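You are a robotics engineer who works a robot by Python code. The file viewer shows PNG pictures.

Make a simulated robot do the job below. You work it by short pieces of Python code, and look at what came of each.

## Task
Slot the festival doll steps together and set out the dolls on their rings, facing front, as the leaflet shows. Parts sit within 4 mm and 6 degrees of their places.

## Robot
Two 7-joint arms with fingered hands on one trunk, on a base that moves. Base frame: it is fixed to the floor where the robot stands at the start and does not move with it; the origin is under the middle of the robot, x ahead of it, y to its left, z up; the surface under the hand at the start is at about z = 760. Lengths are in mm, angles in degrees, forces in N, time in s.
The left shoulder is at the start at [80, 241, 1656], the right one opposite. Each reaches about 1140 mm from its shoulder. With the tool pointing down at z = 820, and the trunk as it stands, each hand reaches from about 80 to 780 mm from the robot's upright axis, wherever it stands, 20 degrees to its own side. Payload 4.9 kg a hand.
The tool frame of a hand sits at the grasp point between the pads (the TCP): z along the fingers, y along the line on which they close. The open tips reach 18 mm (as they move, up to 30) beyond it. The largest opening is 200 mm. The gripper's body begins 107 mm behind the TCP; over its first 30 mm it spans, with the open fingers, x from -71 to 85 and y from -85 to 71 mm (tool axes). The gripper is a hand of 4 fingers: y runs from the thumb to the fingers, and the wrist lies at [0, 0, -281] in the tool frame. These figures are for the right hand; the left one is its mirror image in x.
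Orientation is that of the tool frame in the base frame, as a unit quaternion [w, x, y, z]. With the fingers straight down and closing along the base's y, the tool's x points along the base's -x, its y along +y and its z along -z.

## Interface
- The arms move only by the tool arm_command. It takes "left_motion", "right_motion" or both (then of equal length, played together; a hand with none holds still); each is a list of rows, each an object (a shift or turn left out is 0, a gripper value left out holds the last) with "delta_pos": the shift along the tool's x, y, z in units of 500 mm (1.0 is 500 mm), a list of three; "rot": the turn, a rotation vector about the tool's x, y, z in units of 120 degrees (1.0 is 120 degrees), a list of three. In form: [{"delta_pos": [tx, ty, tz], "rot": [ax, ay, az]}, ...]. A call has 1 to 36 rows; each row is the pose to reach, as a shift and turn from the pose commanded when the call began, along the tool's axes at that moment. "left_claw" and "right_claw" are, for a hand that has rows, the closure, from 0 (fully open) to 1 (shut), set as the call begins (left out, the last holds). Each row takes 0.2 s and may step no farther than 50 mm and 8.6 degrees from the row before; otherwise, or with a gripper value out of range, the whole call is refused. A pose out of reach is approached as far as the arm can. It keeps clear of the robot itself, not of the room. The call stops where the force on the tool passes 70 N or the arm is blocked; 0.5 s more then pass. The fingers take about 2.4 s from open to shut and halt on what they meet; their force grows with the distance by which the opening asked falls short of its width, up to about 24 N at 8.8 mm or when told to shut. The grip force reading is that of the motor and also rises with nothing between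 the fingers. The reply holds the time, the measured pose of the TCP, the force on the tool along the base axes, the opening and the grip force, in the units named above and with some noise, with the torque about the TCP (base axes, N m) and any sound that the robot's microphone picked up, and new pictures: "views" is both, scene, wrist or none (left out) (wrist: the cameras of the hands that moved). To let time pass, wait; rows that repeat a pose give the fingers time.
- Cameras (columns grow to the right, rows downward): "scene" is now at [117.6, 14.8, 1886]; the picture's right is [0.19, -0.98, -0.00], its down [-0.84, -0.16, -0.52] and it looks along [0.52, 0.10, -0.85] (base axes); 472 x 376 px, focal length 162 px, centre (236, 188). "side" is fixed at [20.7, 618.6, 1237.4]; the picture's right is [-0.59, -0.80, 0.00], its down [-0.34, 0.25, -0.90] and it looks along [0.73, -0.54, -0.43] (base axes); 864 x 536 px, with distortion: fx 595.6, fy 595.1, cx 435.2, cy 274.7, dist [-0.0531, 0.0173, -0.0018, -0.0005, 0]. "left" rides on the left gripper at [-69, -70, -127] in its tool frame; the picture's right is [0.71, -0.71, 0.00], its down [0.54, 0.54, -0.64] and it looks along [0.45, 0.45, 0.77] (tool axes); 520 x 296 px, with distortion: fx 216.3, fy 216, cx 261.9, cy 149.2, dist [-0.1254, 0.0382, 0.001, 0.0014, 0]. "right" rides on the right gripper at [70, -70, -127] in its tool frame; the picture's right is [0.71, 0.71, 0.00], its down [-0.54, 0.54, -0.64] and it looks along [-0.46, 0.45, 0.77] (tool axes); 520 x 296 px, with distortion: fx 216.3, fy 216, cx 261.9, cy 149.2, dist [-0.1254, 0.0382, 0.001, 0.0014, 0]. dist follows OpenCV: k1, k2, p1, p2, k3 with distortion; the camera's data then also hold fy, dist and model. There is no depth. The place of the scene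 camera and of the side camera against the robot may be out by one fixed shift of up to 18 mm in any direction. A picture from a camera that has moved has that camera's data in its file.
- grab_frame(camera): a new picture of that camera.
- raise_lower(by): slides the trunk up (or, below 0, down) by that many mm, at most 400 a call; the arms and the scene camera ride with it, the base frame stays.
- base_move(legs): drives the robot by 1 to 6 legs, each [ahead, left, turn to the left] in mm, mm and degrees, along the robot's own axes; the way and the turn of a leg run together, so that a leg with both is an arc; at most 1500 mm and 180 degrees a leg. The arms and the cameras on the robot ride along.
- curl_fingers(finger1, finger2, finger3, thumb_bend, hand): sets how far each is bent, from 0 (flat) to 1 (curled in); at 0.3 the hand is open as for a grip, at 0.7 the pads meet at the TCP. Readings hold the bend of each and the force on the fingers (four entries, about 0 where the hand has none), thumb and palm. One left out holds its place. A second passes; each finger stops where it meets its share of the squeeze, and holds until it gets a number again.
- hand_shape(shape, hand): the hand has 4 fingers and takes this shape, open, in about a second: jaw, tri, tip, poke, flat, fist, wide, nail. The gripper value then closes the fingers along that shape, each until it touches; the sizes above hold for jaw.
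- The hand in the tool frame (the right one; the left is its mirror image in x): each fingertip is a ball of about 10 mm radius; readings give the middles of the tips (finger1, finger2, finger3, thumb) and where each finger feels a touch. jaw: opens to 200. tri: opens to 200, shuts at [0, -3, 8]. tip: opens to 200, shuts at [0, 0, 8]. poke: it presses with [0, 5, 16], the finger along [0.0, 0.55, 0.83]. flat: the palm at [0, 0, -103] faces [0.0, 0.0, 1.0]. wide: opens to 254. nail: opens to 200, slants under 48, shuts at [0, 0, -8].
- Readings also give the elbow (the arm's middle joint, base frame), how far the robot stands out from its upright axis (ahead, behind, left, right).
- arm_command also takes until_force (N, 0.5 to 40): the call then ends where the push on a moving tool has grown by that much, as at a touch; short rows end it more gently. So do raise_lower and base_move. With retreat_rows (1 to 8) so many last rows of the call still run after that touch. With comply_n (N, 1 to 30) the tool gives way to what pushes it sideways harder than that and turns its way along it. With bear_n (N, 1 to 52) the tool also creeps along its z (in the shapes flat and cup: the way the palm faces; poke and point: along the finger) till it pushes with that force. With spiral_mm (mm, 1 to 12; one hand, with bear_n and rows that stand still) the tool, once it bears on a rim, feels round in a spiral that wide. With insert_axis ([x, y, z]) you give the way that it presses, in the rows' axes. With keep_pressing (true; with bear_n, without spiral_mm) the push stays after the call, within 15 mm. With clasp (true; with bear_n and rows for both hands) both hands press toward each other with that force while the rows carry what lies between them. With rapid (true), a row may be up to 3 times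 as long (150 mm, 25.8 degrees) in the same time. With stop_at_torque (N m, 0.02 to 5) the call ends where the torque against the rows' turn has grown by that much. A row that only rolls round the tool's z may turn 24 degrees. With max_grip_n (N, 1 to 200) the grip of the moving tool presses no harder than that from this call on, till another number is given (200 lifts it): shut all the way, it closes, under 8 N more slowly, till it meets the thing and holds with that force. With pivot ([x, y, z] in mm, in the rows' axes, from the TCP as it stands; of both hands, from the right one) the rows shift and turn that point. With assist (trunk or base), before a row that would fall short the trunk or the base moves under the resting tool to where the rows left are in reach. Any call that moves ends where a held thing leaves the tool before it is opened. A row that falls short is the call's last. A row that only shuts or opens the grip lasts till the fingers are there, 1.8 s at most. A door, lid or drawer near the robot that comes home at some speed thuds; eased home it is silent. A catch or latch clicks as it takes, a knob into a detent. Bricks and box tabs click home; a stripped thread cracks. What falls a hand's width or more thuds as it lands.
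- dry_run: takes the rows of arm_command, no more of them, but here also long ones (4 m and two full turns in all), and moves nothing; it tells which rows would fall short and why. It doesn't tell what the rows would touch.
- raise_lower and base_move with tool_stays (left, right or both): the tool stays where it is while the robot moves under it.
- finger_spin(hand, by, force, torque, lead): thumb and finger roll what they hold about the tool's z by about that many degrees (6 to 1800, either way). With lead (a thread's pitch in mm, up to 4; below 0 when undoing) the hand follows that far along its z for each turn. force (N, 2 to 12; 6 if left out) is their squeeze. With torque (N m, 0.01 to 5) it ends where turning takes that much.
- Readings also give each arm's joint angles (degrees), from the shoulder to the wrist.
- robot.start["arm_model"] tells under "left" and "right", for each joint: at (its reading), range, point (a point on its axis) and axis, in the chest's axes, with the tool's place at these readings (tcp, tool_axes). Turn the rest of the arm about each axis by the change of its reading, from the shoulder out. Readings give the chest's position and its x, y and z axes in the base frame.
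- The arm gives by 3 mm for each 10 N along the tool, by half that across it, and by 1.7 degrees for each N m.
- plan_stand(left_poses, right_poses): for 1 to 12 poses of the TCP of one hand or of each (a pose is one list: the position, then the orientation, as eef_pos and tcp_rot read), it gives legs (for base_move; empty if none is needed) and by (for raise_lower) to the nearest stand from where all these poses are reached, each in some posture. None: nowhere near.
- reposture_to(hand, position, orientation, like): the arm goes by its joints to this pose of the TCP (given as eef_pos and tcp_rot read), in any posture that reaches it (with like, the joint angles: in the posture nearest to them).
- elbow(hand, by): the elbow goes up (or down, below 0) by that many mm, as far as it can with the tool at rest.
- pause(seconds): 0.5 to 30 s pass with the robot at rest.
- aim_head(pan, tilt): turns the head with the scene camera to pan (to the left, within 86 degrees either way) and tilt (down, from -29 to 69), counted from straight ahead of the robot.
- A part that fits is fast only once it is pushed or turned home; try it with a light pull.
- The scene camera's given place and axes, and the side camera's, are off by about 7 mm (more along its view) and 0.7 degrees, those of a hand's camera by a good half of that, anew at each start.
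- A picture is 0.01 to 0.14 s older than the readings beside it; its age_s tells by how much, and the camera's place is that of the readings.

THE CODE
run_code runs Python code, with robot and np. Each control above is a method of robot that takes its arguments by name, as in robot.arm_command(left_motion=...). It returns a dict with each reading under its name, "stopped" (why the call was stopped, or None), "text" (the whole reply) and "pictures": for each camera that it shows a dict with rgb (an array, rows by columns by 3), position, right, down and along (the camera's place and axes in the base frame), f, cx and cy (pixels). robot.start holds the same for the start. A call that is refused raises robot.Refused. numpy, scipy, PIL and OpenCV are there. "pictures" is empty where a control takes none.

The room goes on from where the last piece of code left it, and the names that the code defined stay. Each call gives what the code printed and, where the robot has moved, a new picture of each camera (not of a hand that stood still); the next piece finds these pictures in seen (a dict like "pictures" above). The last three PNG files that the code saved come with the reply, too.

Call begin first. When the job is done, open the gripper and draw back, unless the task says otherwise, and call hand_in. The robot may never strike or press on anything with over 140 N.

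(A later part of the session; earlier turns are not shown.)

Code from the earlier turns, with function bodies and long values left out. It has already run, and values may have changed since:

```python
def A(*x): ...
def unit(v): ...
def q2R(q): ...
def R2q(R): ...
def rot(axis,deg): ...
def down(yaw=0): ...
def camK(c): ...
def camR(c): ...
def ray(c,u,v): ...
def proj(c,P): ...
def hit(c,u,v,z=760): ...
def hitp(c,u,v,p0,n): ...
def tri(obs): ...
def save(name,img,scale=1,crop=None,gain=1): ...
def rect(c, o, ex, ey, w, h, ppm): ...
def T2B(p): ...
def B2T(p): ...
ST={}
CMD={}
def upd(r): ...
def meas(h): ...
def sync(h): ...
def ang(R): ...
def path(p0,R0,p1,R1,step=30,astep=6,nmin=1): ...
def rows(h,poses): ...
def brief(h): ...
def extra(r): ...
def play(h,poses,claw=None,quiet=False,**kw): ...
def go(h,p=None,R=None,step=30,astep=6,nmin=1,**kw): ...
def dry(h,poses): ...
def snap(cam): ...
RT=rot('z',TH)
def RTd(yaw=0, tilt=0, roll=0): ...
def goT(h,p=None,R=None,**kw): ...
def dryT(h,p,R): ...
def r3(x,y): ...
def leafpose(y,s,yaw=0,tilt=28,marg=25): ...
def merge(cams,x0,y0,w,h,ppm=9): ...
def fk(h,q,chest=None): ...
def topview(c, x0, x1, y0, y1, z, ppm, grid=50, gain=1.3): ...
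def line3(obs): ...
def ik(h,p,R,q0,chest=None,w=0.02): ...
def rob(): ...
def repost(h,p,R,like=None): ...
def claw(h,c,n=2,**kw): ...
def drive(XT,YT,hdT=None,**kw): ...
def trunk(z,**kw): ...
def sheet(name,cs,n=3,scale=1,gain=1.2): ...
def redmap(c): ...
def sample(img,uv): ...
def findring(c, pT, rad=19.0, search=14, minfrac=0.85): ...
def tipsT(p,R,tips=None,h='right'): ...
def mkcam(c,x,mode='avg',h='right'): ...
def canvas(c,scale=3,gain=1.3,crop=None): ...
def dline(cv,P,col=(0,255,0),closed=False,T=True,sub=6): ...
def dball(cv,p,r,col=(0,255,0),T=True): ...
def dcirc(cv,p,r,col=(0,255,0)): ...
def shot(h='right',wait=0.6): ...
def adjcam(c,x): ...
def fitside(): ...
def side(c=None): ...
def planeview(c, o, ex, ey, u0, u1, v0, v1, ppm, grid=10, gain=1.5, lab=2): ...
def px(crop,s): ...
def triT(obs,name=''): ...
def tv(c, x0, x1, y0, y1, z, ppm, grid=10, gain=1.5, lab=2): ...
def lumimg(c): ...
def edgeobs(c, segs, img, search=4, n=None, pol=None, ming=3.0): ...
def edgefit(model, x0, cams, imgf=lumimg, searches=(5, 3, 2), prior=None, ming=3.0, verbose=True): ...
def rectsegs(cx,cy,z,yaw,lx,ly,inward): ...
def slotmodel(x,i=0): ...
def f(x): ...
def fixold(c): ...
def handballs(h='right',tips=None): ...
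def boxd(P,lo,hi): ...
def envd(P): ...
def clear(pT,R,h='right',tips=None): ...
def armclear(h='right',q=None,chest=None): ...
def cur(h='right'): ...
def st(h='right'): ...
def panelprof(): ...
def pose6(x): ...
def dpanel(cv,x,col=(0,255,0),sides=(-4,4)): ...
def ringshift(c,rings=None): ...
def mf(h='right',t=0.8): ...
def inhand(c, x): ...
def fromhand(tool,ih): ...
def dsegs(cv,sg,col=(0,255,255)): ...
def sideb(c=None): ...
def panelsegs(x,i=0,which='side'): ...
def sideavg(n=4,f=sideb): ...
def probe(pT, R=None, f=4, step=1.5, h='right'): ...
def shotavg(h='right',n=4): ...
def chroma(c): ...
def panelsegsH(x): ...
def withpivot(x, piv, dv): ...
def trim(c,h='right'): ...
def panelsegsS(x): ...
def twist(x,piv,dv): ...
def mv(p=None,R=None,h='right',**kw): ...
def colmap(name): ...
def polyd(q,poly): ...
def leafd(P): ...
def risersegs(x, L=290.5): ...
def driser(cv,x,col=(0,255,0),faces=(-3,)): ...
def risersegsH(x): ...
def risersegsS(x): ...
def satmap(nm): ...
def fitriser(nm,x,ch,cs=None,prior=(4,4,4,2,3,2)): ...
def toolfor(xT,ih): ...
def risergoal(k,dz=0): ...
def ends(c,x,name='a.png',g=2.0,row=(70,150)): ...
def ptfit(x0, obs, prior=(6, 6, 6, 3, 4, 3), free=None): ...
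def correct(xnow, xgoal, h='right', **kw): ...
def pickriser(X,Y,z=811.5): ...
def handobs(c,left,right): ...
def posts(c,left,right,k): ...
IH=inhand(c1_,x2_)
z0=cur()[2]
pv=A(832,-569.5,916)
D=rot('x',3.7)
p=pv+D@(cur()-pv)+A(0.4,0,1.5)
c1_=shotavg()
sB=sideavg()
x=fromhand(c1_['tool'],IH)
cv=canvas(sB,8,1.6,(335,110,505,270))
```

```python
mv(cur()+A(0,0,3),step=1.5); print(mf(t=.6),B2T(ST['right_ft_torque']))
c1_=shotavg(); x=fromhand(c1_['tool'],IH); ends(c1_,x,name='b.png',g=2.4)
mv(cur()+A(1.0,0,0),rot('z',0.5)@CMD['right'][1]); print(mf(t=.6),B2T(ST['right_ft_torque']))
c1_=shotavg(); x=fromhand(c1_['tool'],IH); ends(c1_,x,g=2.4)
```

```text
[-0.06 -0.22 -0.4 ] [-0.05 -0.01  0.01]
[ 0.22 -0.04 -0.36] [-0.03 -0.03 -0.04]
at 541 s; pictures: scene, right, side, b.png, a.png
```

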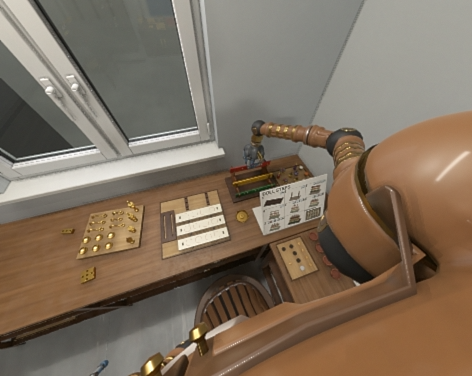

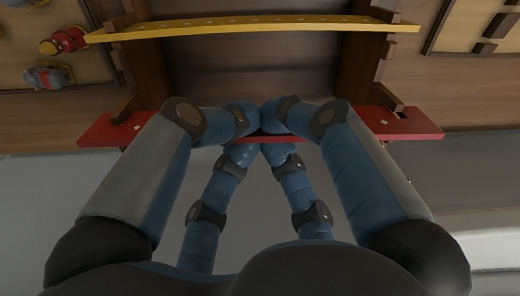

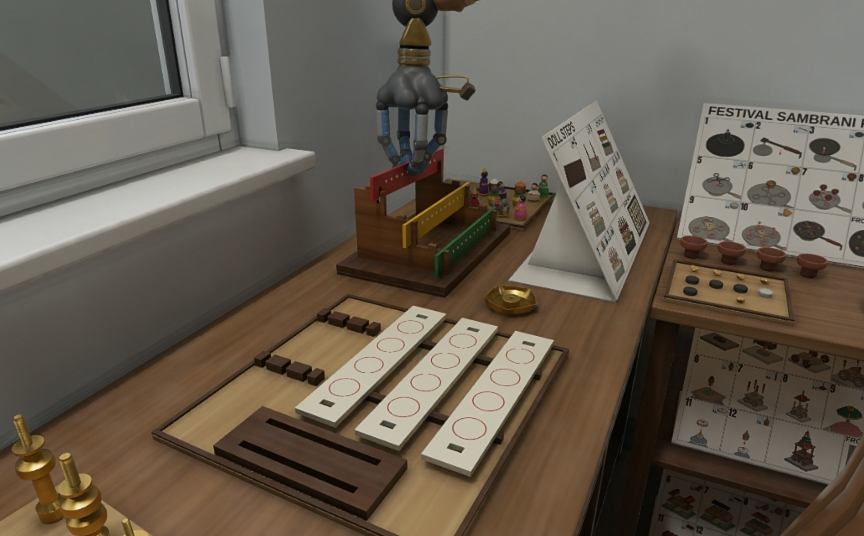

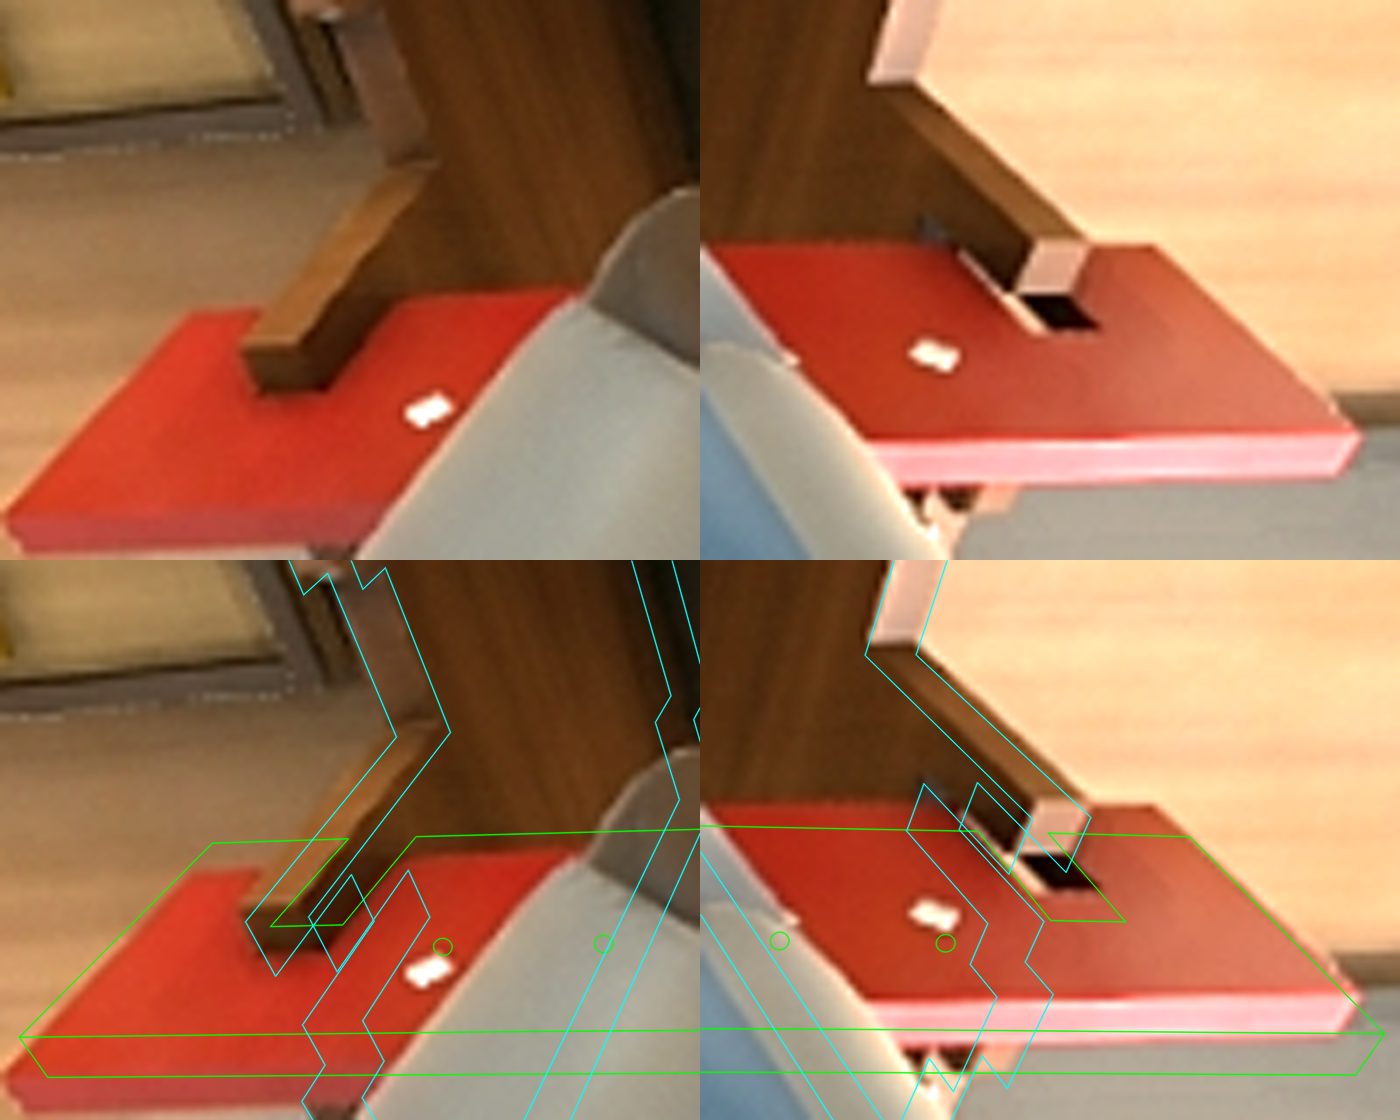

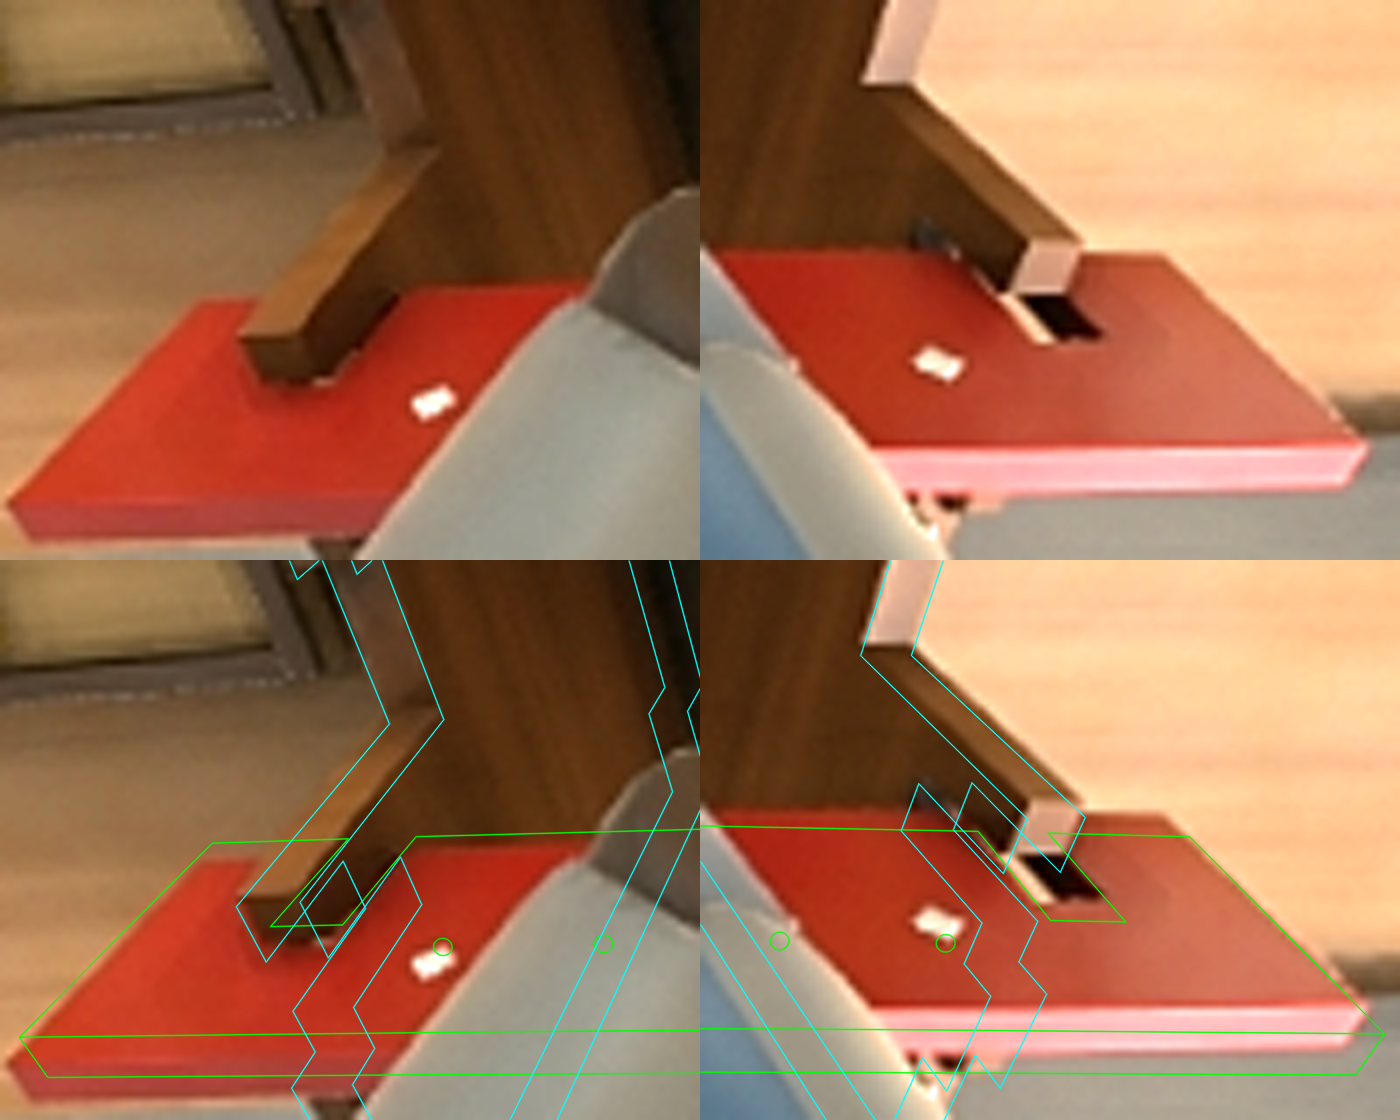

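```python
oh=handobs(c1_,[(8,504),(30,543),(202,300),None,(265,386),(335,385),None,(433,402)],[(1368,444),(1345,487),(1165,254),None,(1104,340),(1036,344),None,(939,365)])
x1=ptfit(x+A(0,0,0,0,0,-2),oh,prior=(6,6,6,3,2,3))
a,b=posts(c1_,[(240,339),(296,338),(316,378),(258,380)],[(1030,241),(1084,241),(1013,291),(1065,293)],2)
o_,R=pose6(x1); print([o_+R@A(0,s*120.35,-21) for s in(-1,1)])
sB=sideavg(); cv=canvas(sB,8,1.6,(335,110,505,270)); driser(cv,x1+A(1.2,0,0,0,0,0)); save('b.png',cv['im'])
```

```text
ptfit [ 831.94 -450.4   940.9     0.16   -0.44    2.51] res [-0.1, -0.7, 1.9, -0.3, -1.1, 1.4, -1.2, 0.1, -0.2, -0.5, 0.8, 0.7, -0.1, 0.0, -1.3, -0.4, 1.0, 0.8, 1.8, 0.1, 0.3, -1.0, -0.7, 0.3]
post centres [ 824.73 -569.37  916.1 ] [ 823.92 -329.4   916.1 ]
[array([ 832.48, -569.71,  914.64]), array([ 831.72, -329.24,  925.2 ])]
at 541 s; pictures: b.png
```

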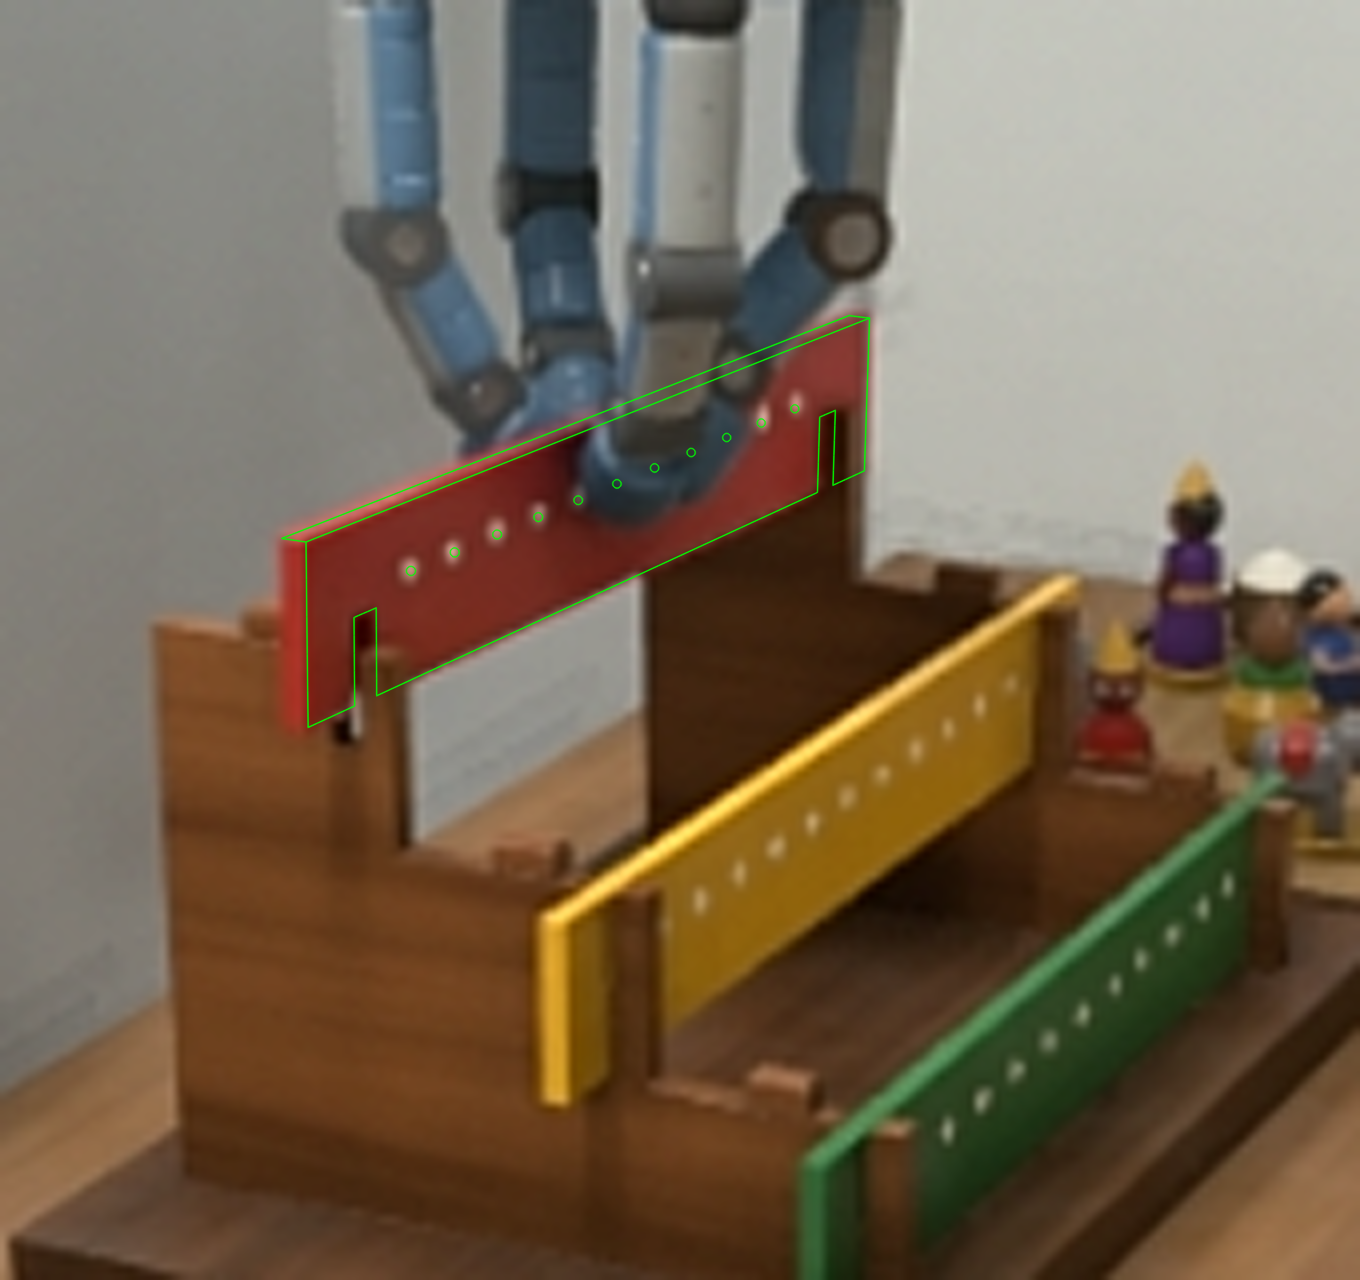

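```python
st()
print(x1, risergoal(2))
c=shotavg()
ends(c,x1)
save('b.png',c,2,gain=1.6)
print(mf())
```

```text
right t=541.1 T=[ 831.97 -450.75  935.1 ] F_T=[ 1.13  0.42 -0.7 ] w=11.0 gf=16.1 J=[62.5, 72.4, -105.7, 74.7, 79.2, -68.4, -15.9] elbT=[ 467.97 -618.38 1362.8 ] stop=None
   cmd [ 833.42 -450.05  935.74] tips [[11.9, -1.0, 6.9], [-0.9, 12.1, 7.5], [-12.5, 1.4, 6.0], [-0.2, -12.2, 7.0]] ff [18.0, 20.7, 19.6, 0.0, 20.5, 0.0] tq [ 0.    0.01 -0.02] {'right_touch': [[8.4, 2.8, 7.9], [1.4, 7.1, 6.7], [-7.7, -2.3, 6.0], [-3.9, -7.8, 6.9]]}
[ 831.94 -450.4   940.9     0.16   -0.44    2.51] [ 834.35 -449.4   916.1     0.08    0.      0.  ]
[ 0.07  0.1  -0.11]
at 543 s; pictures: scene, side, a.png, b.png
```

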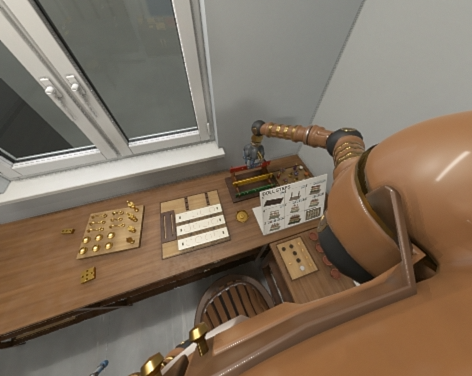

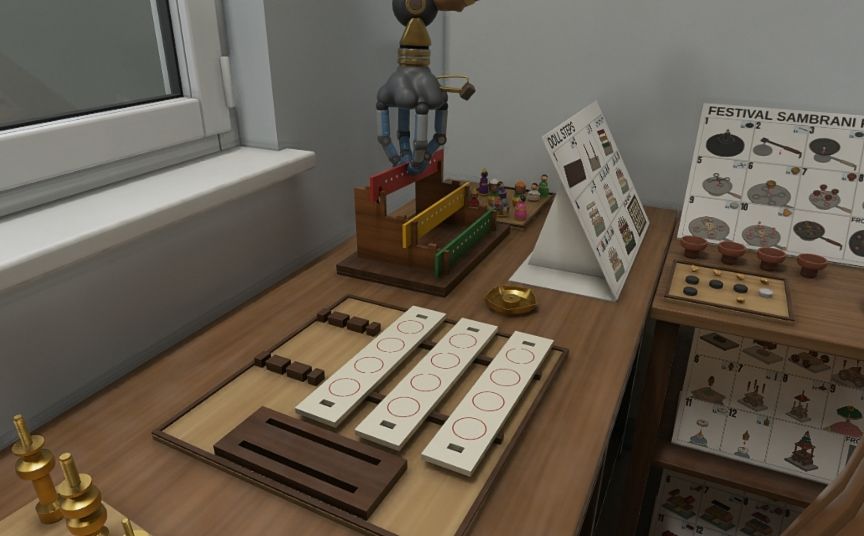

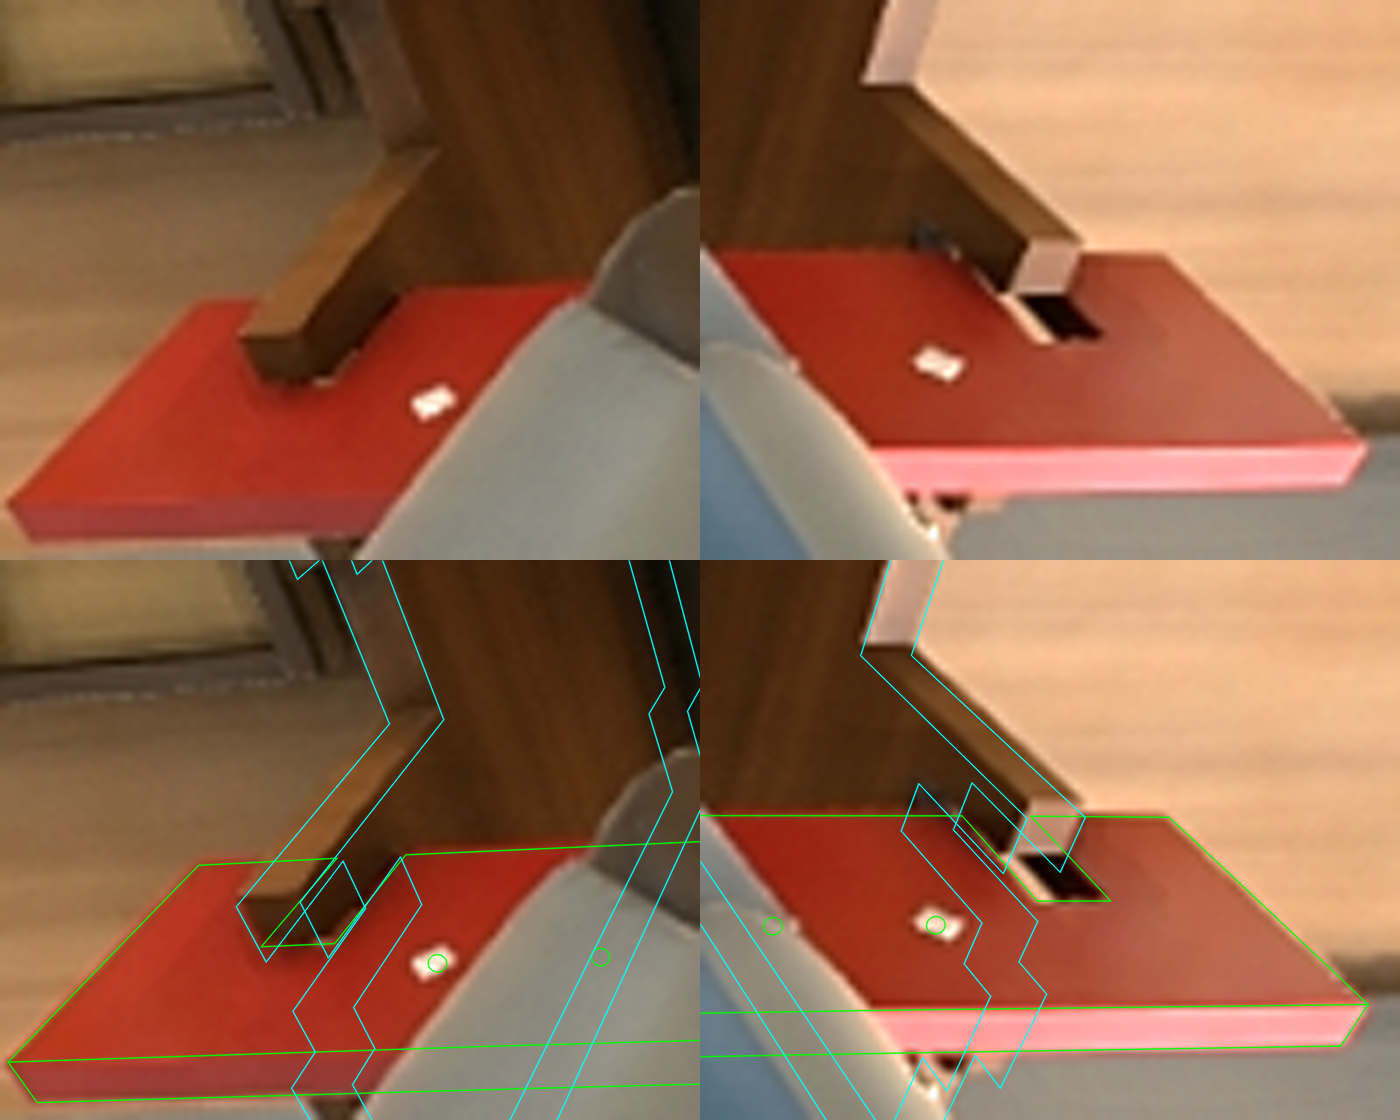

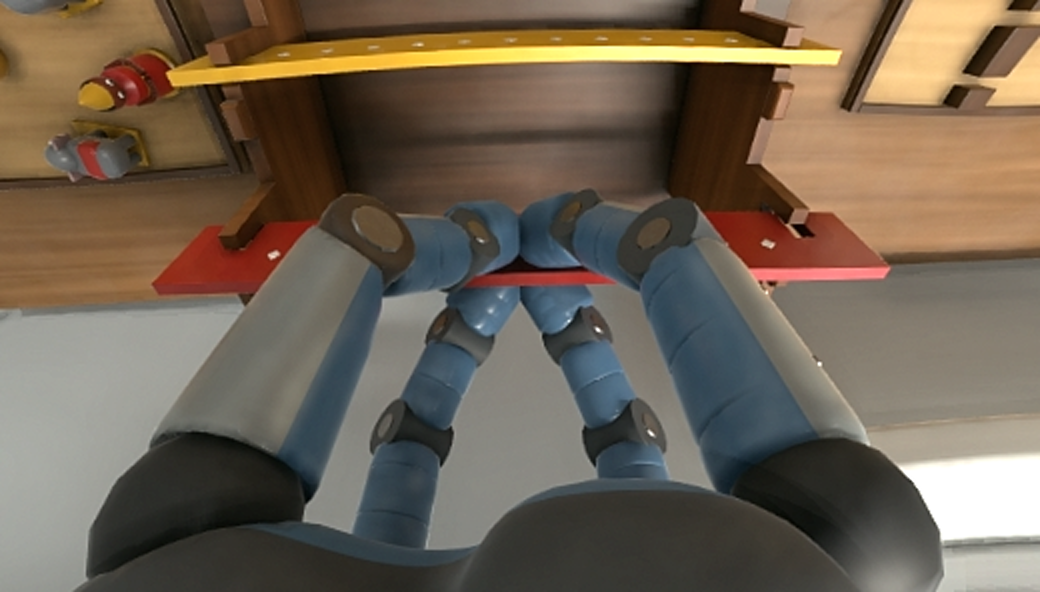

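```python
p=cur(); R=CMD['right'][1]
r=probe(p-A(0,0,5),R,f=4,step=1.0); st(); print(mf())
```

```text
probe free [ 833.81 -450.7   931.4 ] F [ 0.32  0.39 -1.  ] tq [-0.01 -0.04  0.02] []
right t=544.0 T=[ 833.81 -450.7   931.4 ] F_T=[ 0.32  0.39 -1.  ] w=11.1 gf=16.1 J=[62.3, 71.9, -105.7, 74.0, 79.0, -68.2, -16.3] elbT=[ 468.49 -618.66 1360.7 ] stop=None
   cmd [ 833.42 -450.05  930.74] tips [[11.9, -1.0, 6.9], [-0.9, 12.1, 7.5], [-12.5, 1.4, 6.0], [-0.2, -12.2, 7.0]] ff [18.2, 20.7, 19.5, 0.0, 20.2, 0.2] tq [-0.01 -0.04  0.02] {'right_touch': [[8.2, 3.0, 7.0], [1.6, 7.8, 6.8], [-8.2, -2.9, 5.8], [-3.3, -8.0, 8.0]]}
[ 0.06 -0.27 -0.46]
at 545 s; pictures: scene, right, side
```

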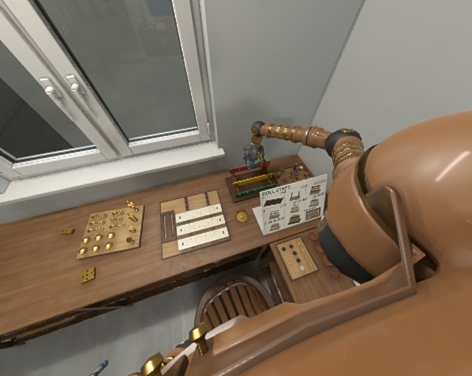

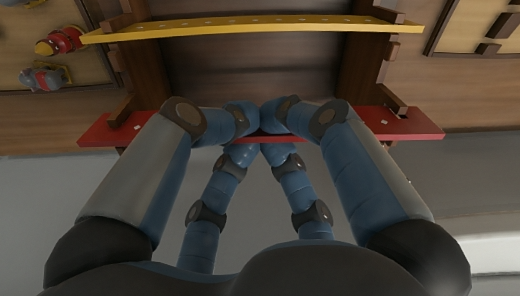

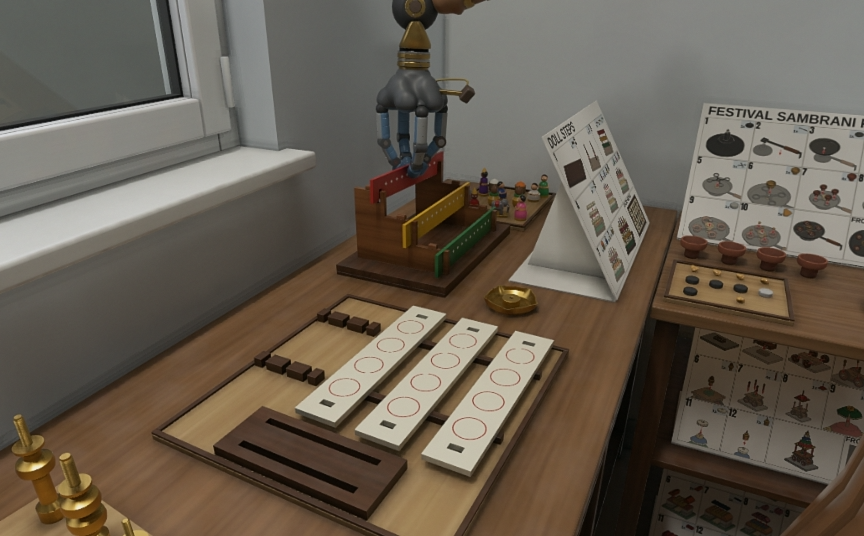

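```python
piv=A(832.5,-569.7,910); Q=rot('x',-2.5)
p=cur(); R=CMD['right'][1]
p1=piv+Q@(p-piv); R1=RT@Q@RT.T@R
print(p1)
r=probe(p1,R1,f=4,step=0.6); st(); print(mf())
c=shotavg(); xx=A(831.94,-450.1,930.7,0.16,-0.44,0.0); ends(c,xx)
```

```text
[ 833.42 -449.26  925.5 ]
probe free [ 834.16 -449.19  924.7 ] F [-0.51 -0.75 -1.  ] tq [0.01 0.03 0.  ] []
right t=547.1 T=[ 834.16 -449.19  924.7 ] F_T=[-0.51 -0.75 -1.  ] w=11.1 gf=16.5 J=[61.3, 72.1, -106.7, 74.4, 76.6, -68.3, -13.7] elbT=[ 473.55 -613.2  1361.  ] stop=None
   cmd [ 833.42 -449.26  925.5 ] tips [[11.9, -1.0, 6.9], [-0.9, 12.1, 7.5], [-12.5, 1.4, 6.0], [-0.2, -12.2, 7.0]] ff [18.5, 20.5, 19.5, 0.0, 20.2, 0.0] tq [0.01 0.03 0.  ] {'right_touch': [[7.9, 3.1, 7.0], [2.6, 7.6, 6.8], [-7.8, -3.7, 5.4], [-3.7, -8.3, 7.2]]}
[ 0.27 -0.17 -0.67]
at 549 s; pictures: scene, right, side, a.png
```

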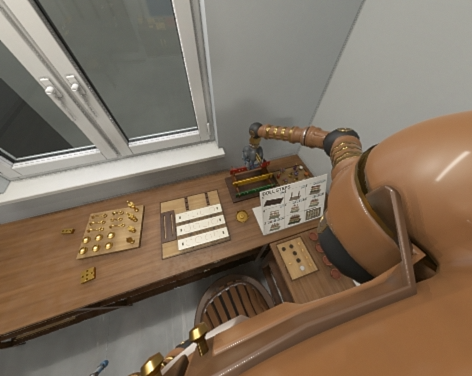

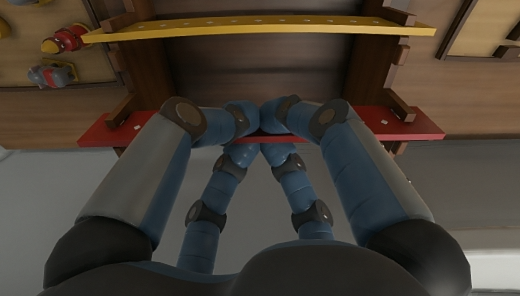

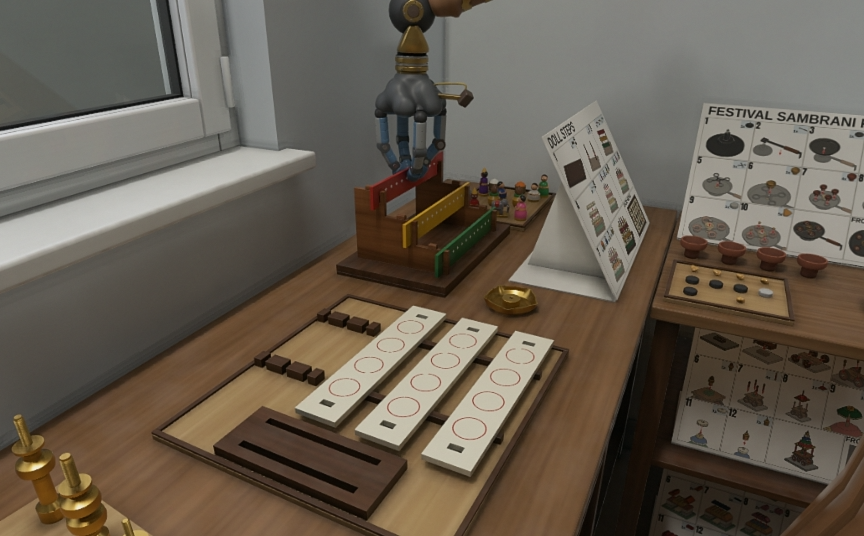

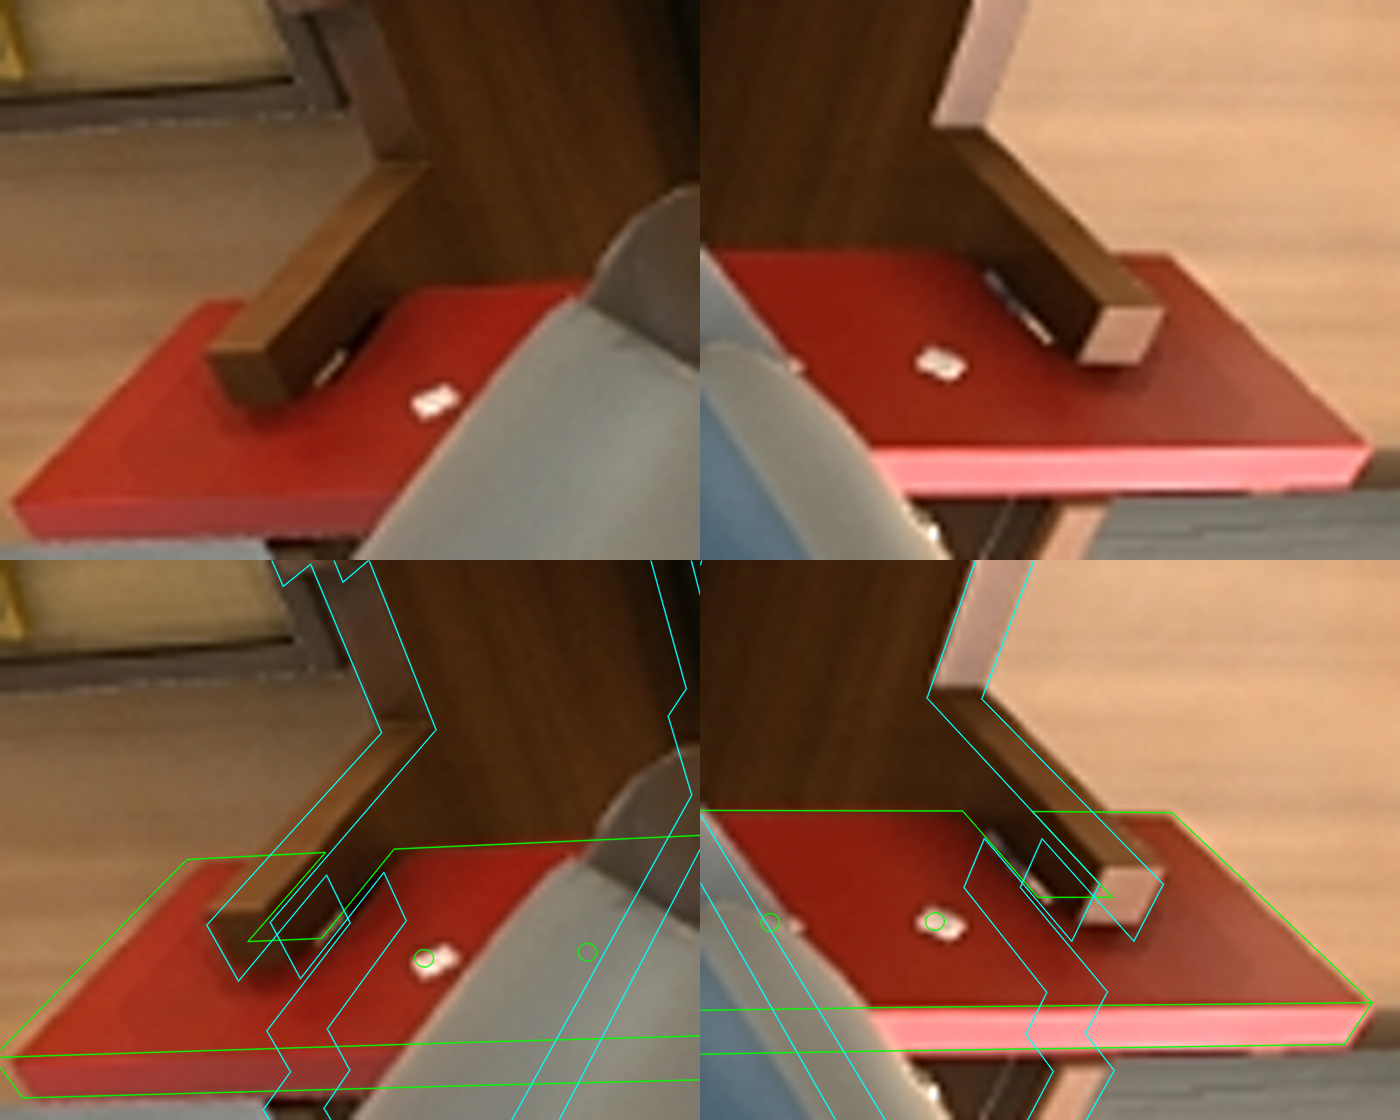

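```python
p=cur(); R=CMD['right'][1]
r=probe(p-A(0,0,19),R,f=5,step=1.0); st(); print(mf())
c=shotavg(); xx=A(831.94,-450.1,916.1,0.16,-0.44,0.0); ends(c,xx)
```

```text
probe HIT [ 834.54 -449.96  911.2 ] F [-0.49 -0.08  1.  ] tq [0.01 0.02 0.  ] []
right t=552.9 T=[ 834.54 -449.96  911.2 ] F_T=[-0.49 -0.08  1.  ] w=11.5 gf=15.9 J=[60.8, 70.9, -106.8, 72.8, 76.0, -67.5, -14.5] elbT=[ 473.71 -608.86 1349.  ] stop=stopped in row 19 (right hand): the force on the tool changed by as much as was asked; the commanded pose now lies on the row's line, as far along as the tool got
   cmd [ 833.42 -449.26  911.2 ] tips [[11.9, -1.0, 6.9], [-0.9, 12.1, 7.5], [-12.5, 1.4, 6.0], [-0.2, -12.2, 7.0]] ff [19.0, 21.2, 20.0, 0.0, 20.7, 0.1] tq [0.01 0.02 0.  ] {'right_touch': [[8.3, 2.5, 6.6], [2.3, 8.0, 6.2], [-8.4, -2.5, 6.0], [-4.5, -7.7, 6.7]]}
[ 0.5  -0.45  1.45]
at 554 s; pictures: scene, right, side, a.png
```

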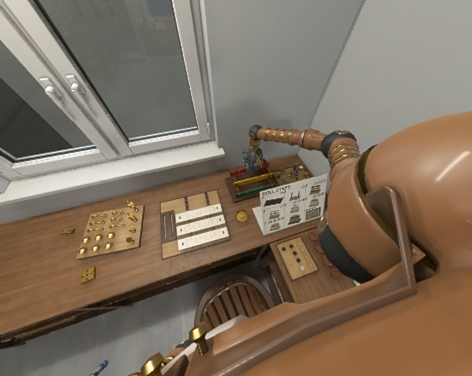

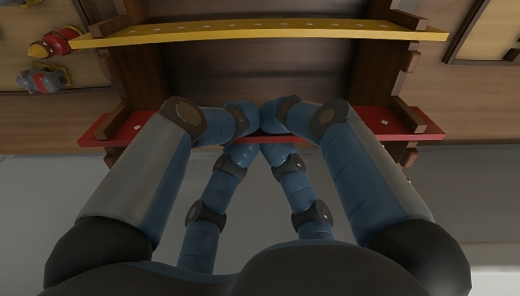

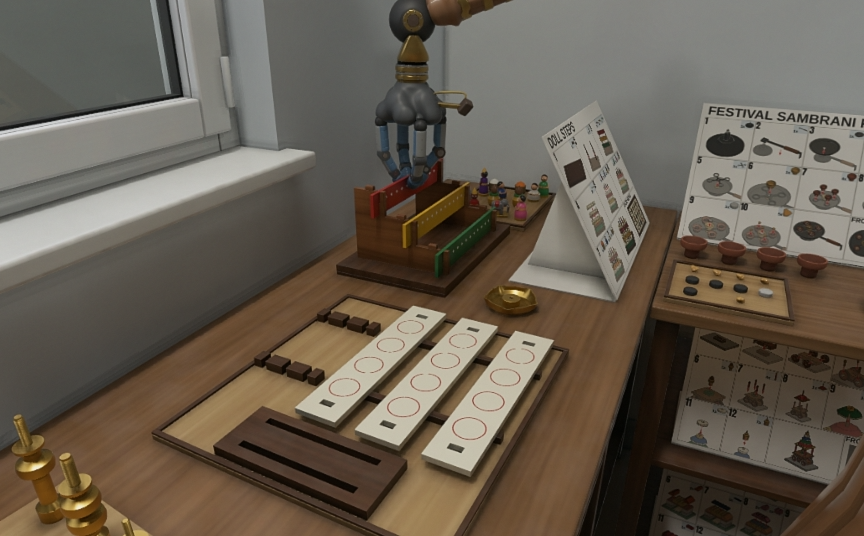

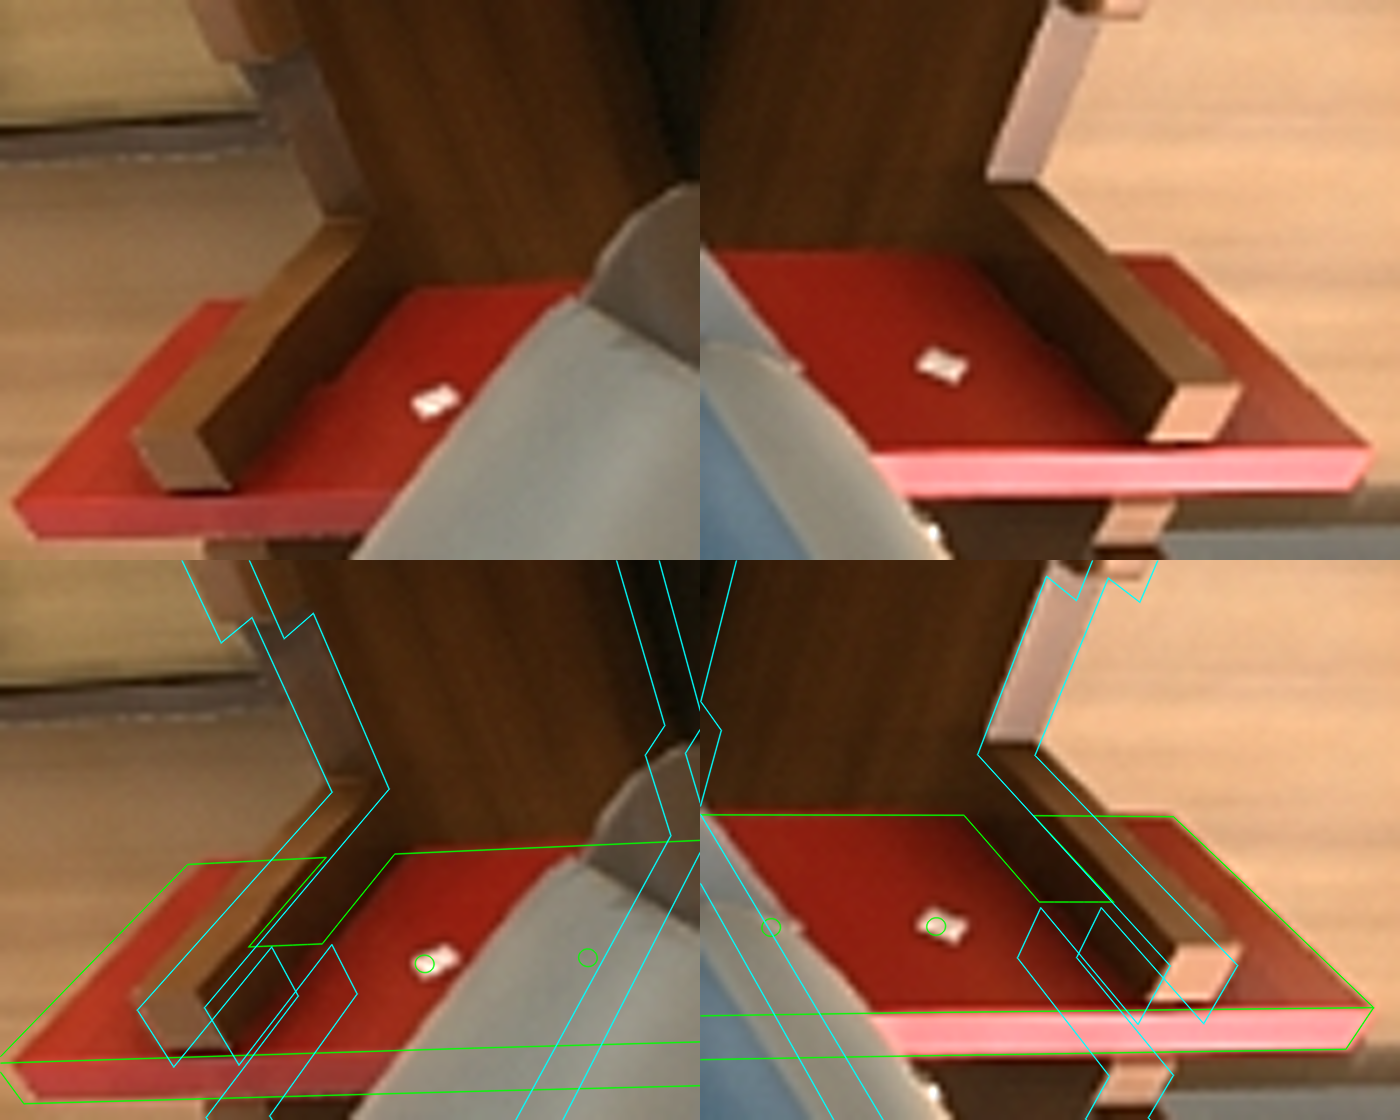

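```python
p=cur(); R=CMD['right'][1]
r=probe(p-A(0,0,2.5),R,f=6,step=0.5); print(mf())
p=cur(); 
mv(A(p[0],p[1],911.5),R)
claw('right',0.86,4,quiet=True); st()
p=cur(); r=probe(p+A(0,0,30),R,f=3,step=3)
mv(A(820,-449,1010),RTd(-45))
claw('right',0.3,6,quiet=True)
c=shotavg(); save('a.png',c,2,gain=1.5)
s=sideavg(); save('b.png',s,5,crop=(330,140,560,300),gain=1.6)
```

```text
probe free [ 833.08 -449.52  909.5 ] F [0.5 0.3 5.2] tq [-0.   -0.01  0.  ] []
[0.51 0.01 5.59]
right t=559.0 T=[ 834.15 -449.42  910.2 ] F_T=[ 0.36  0.26 -0.8 ] w=28.1 gf=0.1 J=[60.9, 70.8, -106.8, 72.8, 75.8, -67.6, -14.5] elbT=[ 472.52 -608.11 1347.9 ] stop=None
   cmd [ 833.42 -449.26  911.5 ] tips [[24.3, -0.2, 7.5], [0.3, 23.9, 7.6], [-22.8, 0.1, 8.5], [0.3, -23.7, 8.3]] ff [0.0, 0.0, 0.0, 0.0, 0.0, 0.0] tq [-0.01  0.    0.02] {'right_touch': [[8.4, 2.7, 7.3], [2.5, 8.1, 7.5], [-8.4, -3.0, 5.5], [-4.1, -8.0, 7.2]]}
probe free [ 833.15 -448.32  940.  ] F [ 0.53 -0.28 -0.5 ] tq [0.04 0.   0.02] []
at 566 s; pictures: scene, right, side, a.png, b.png
```

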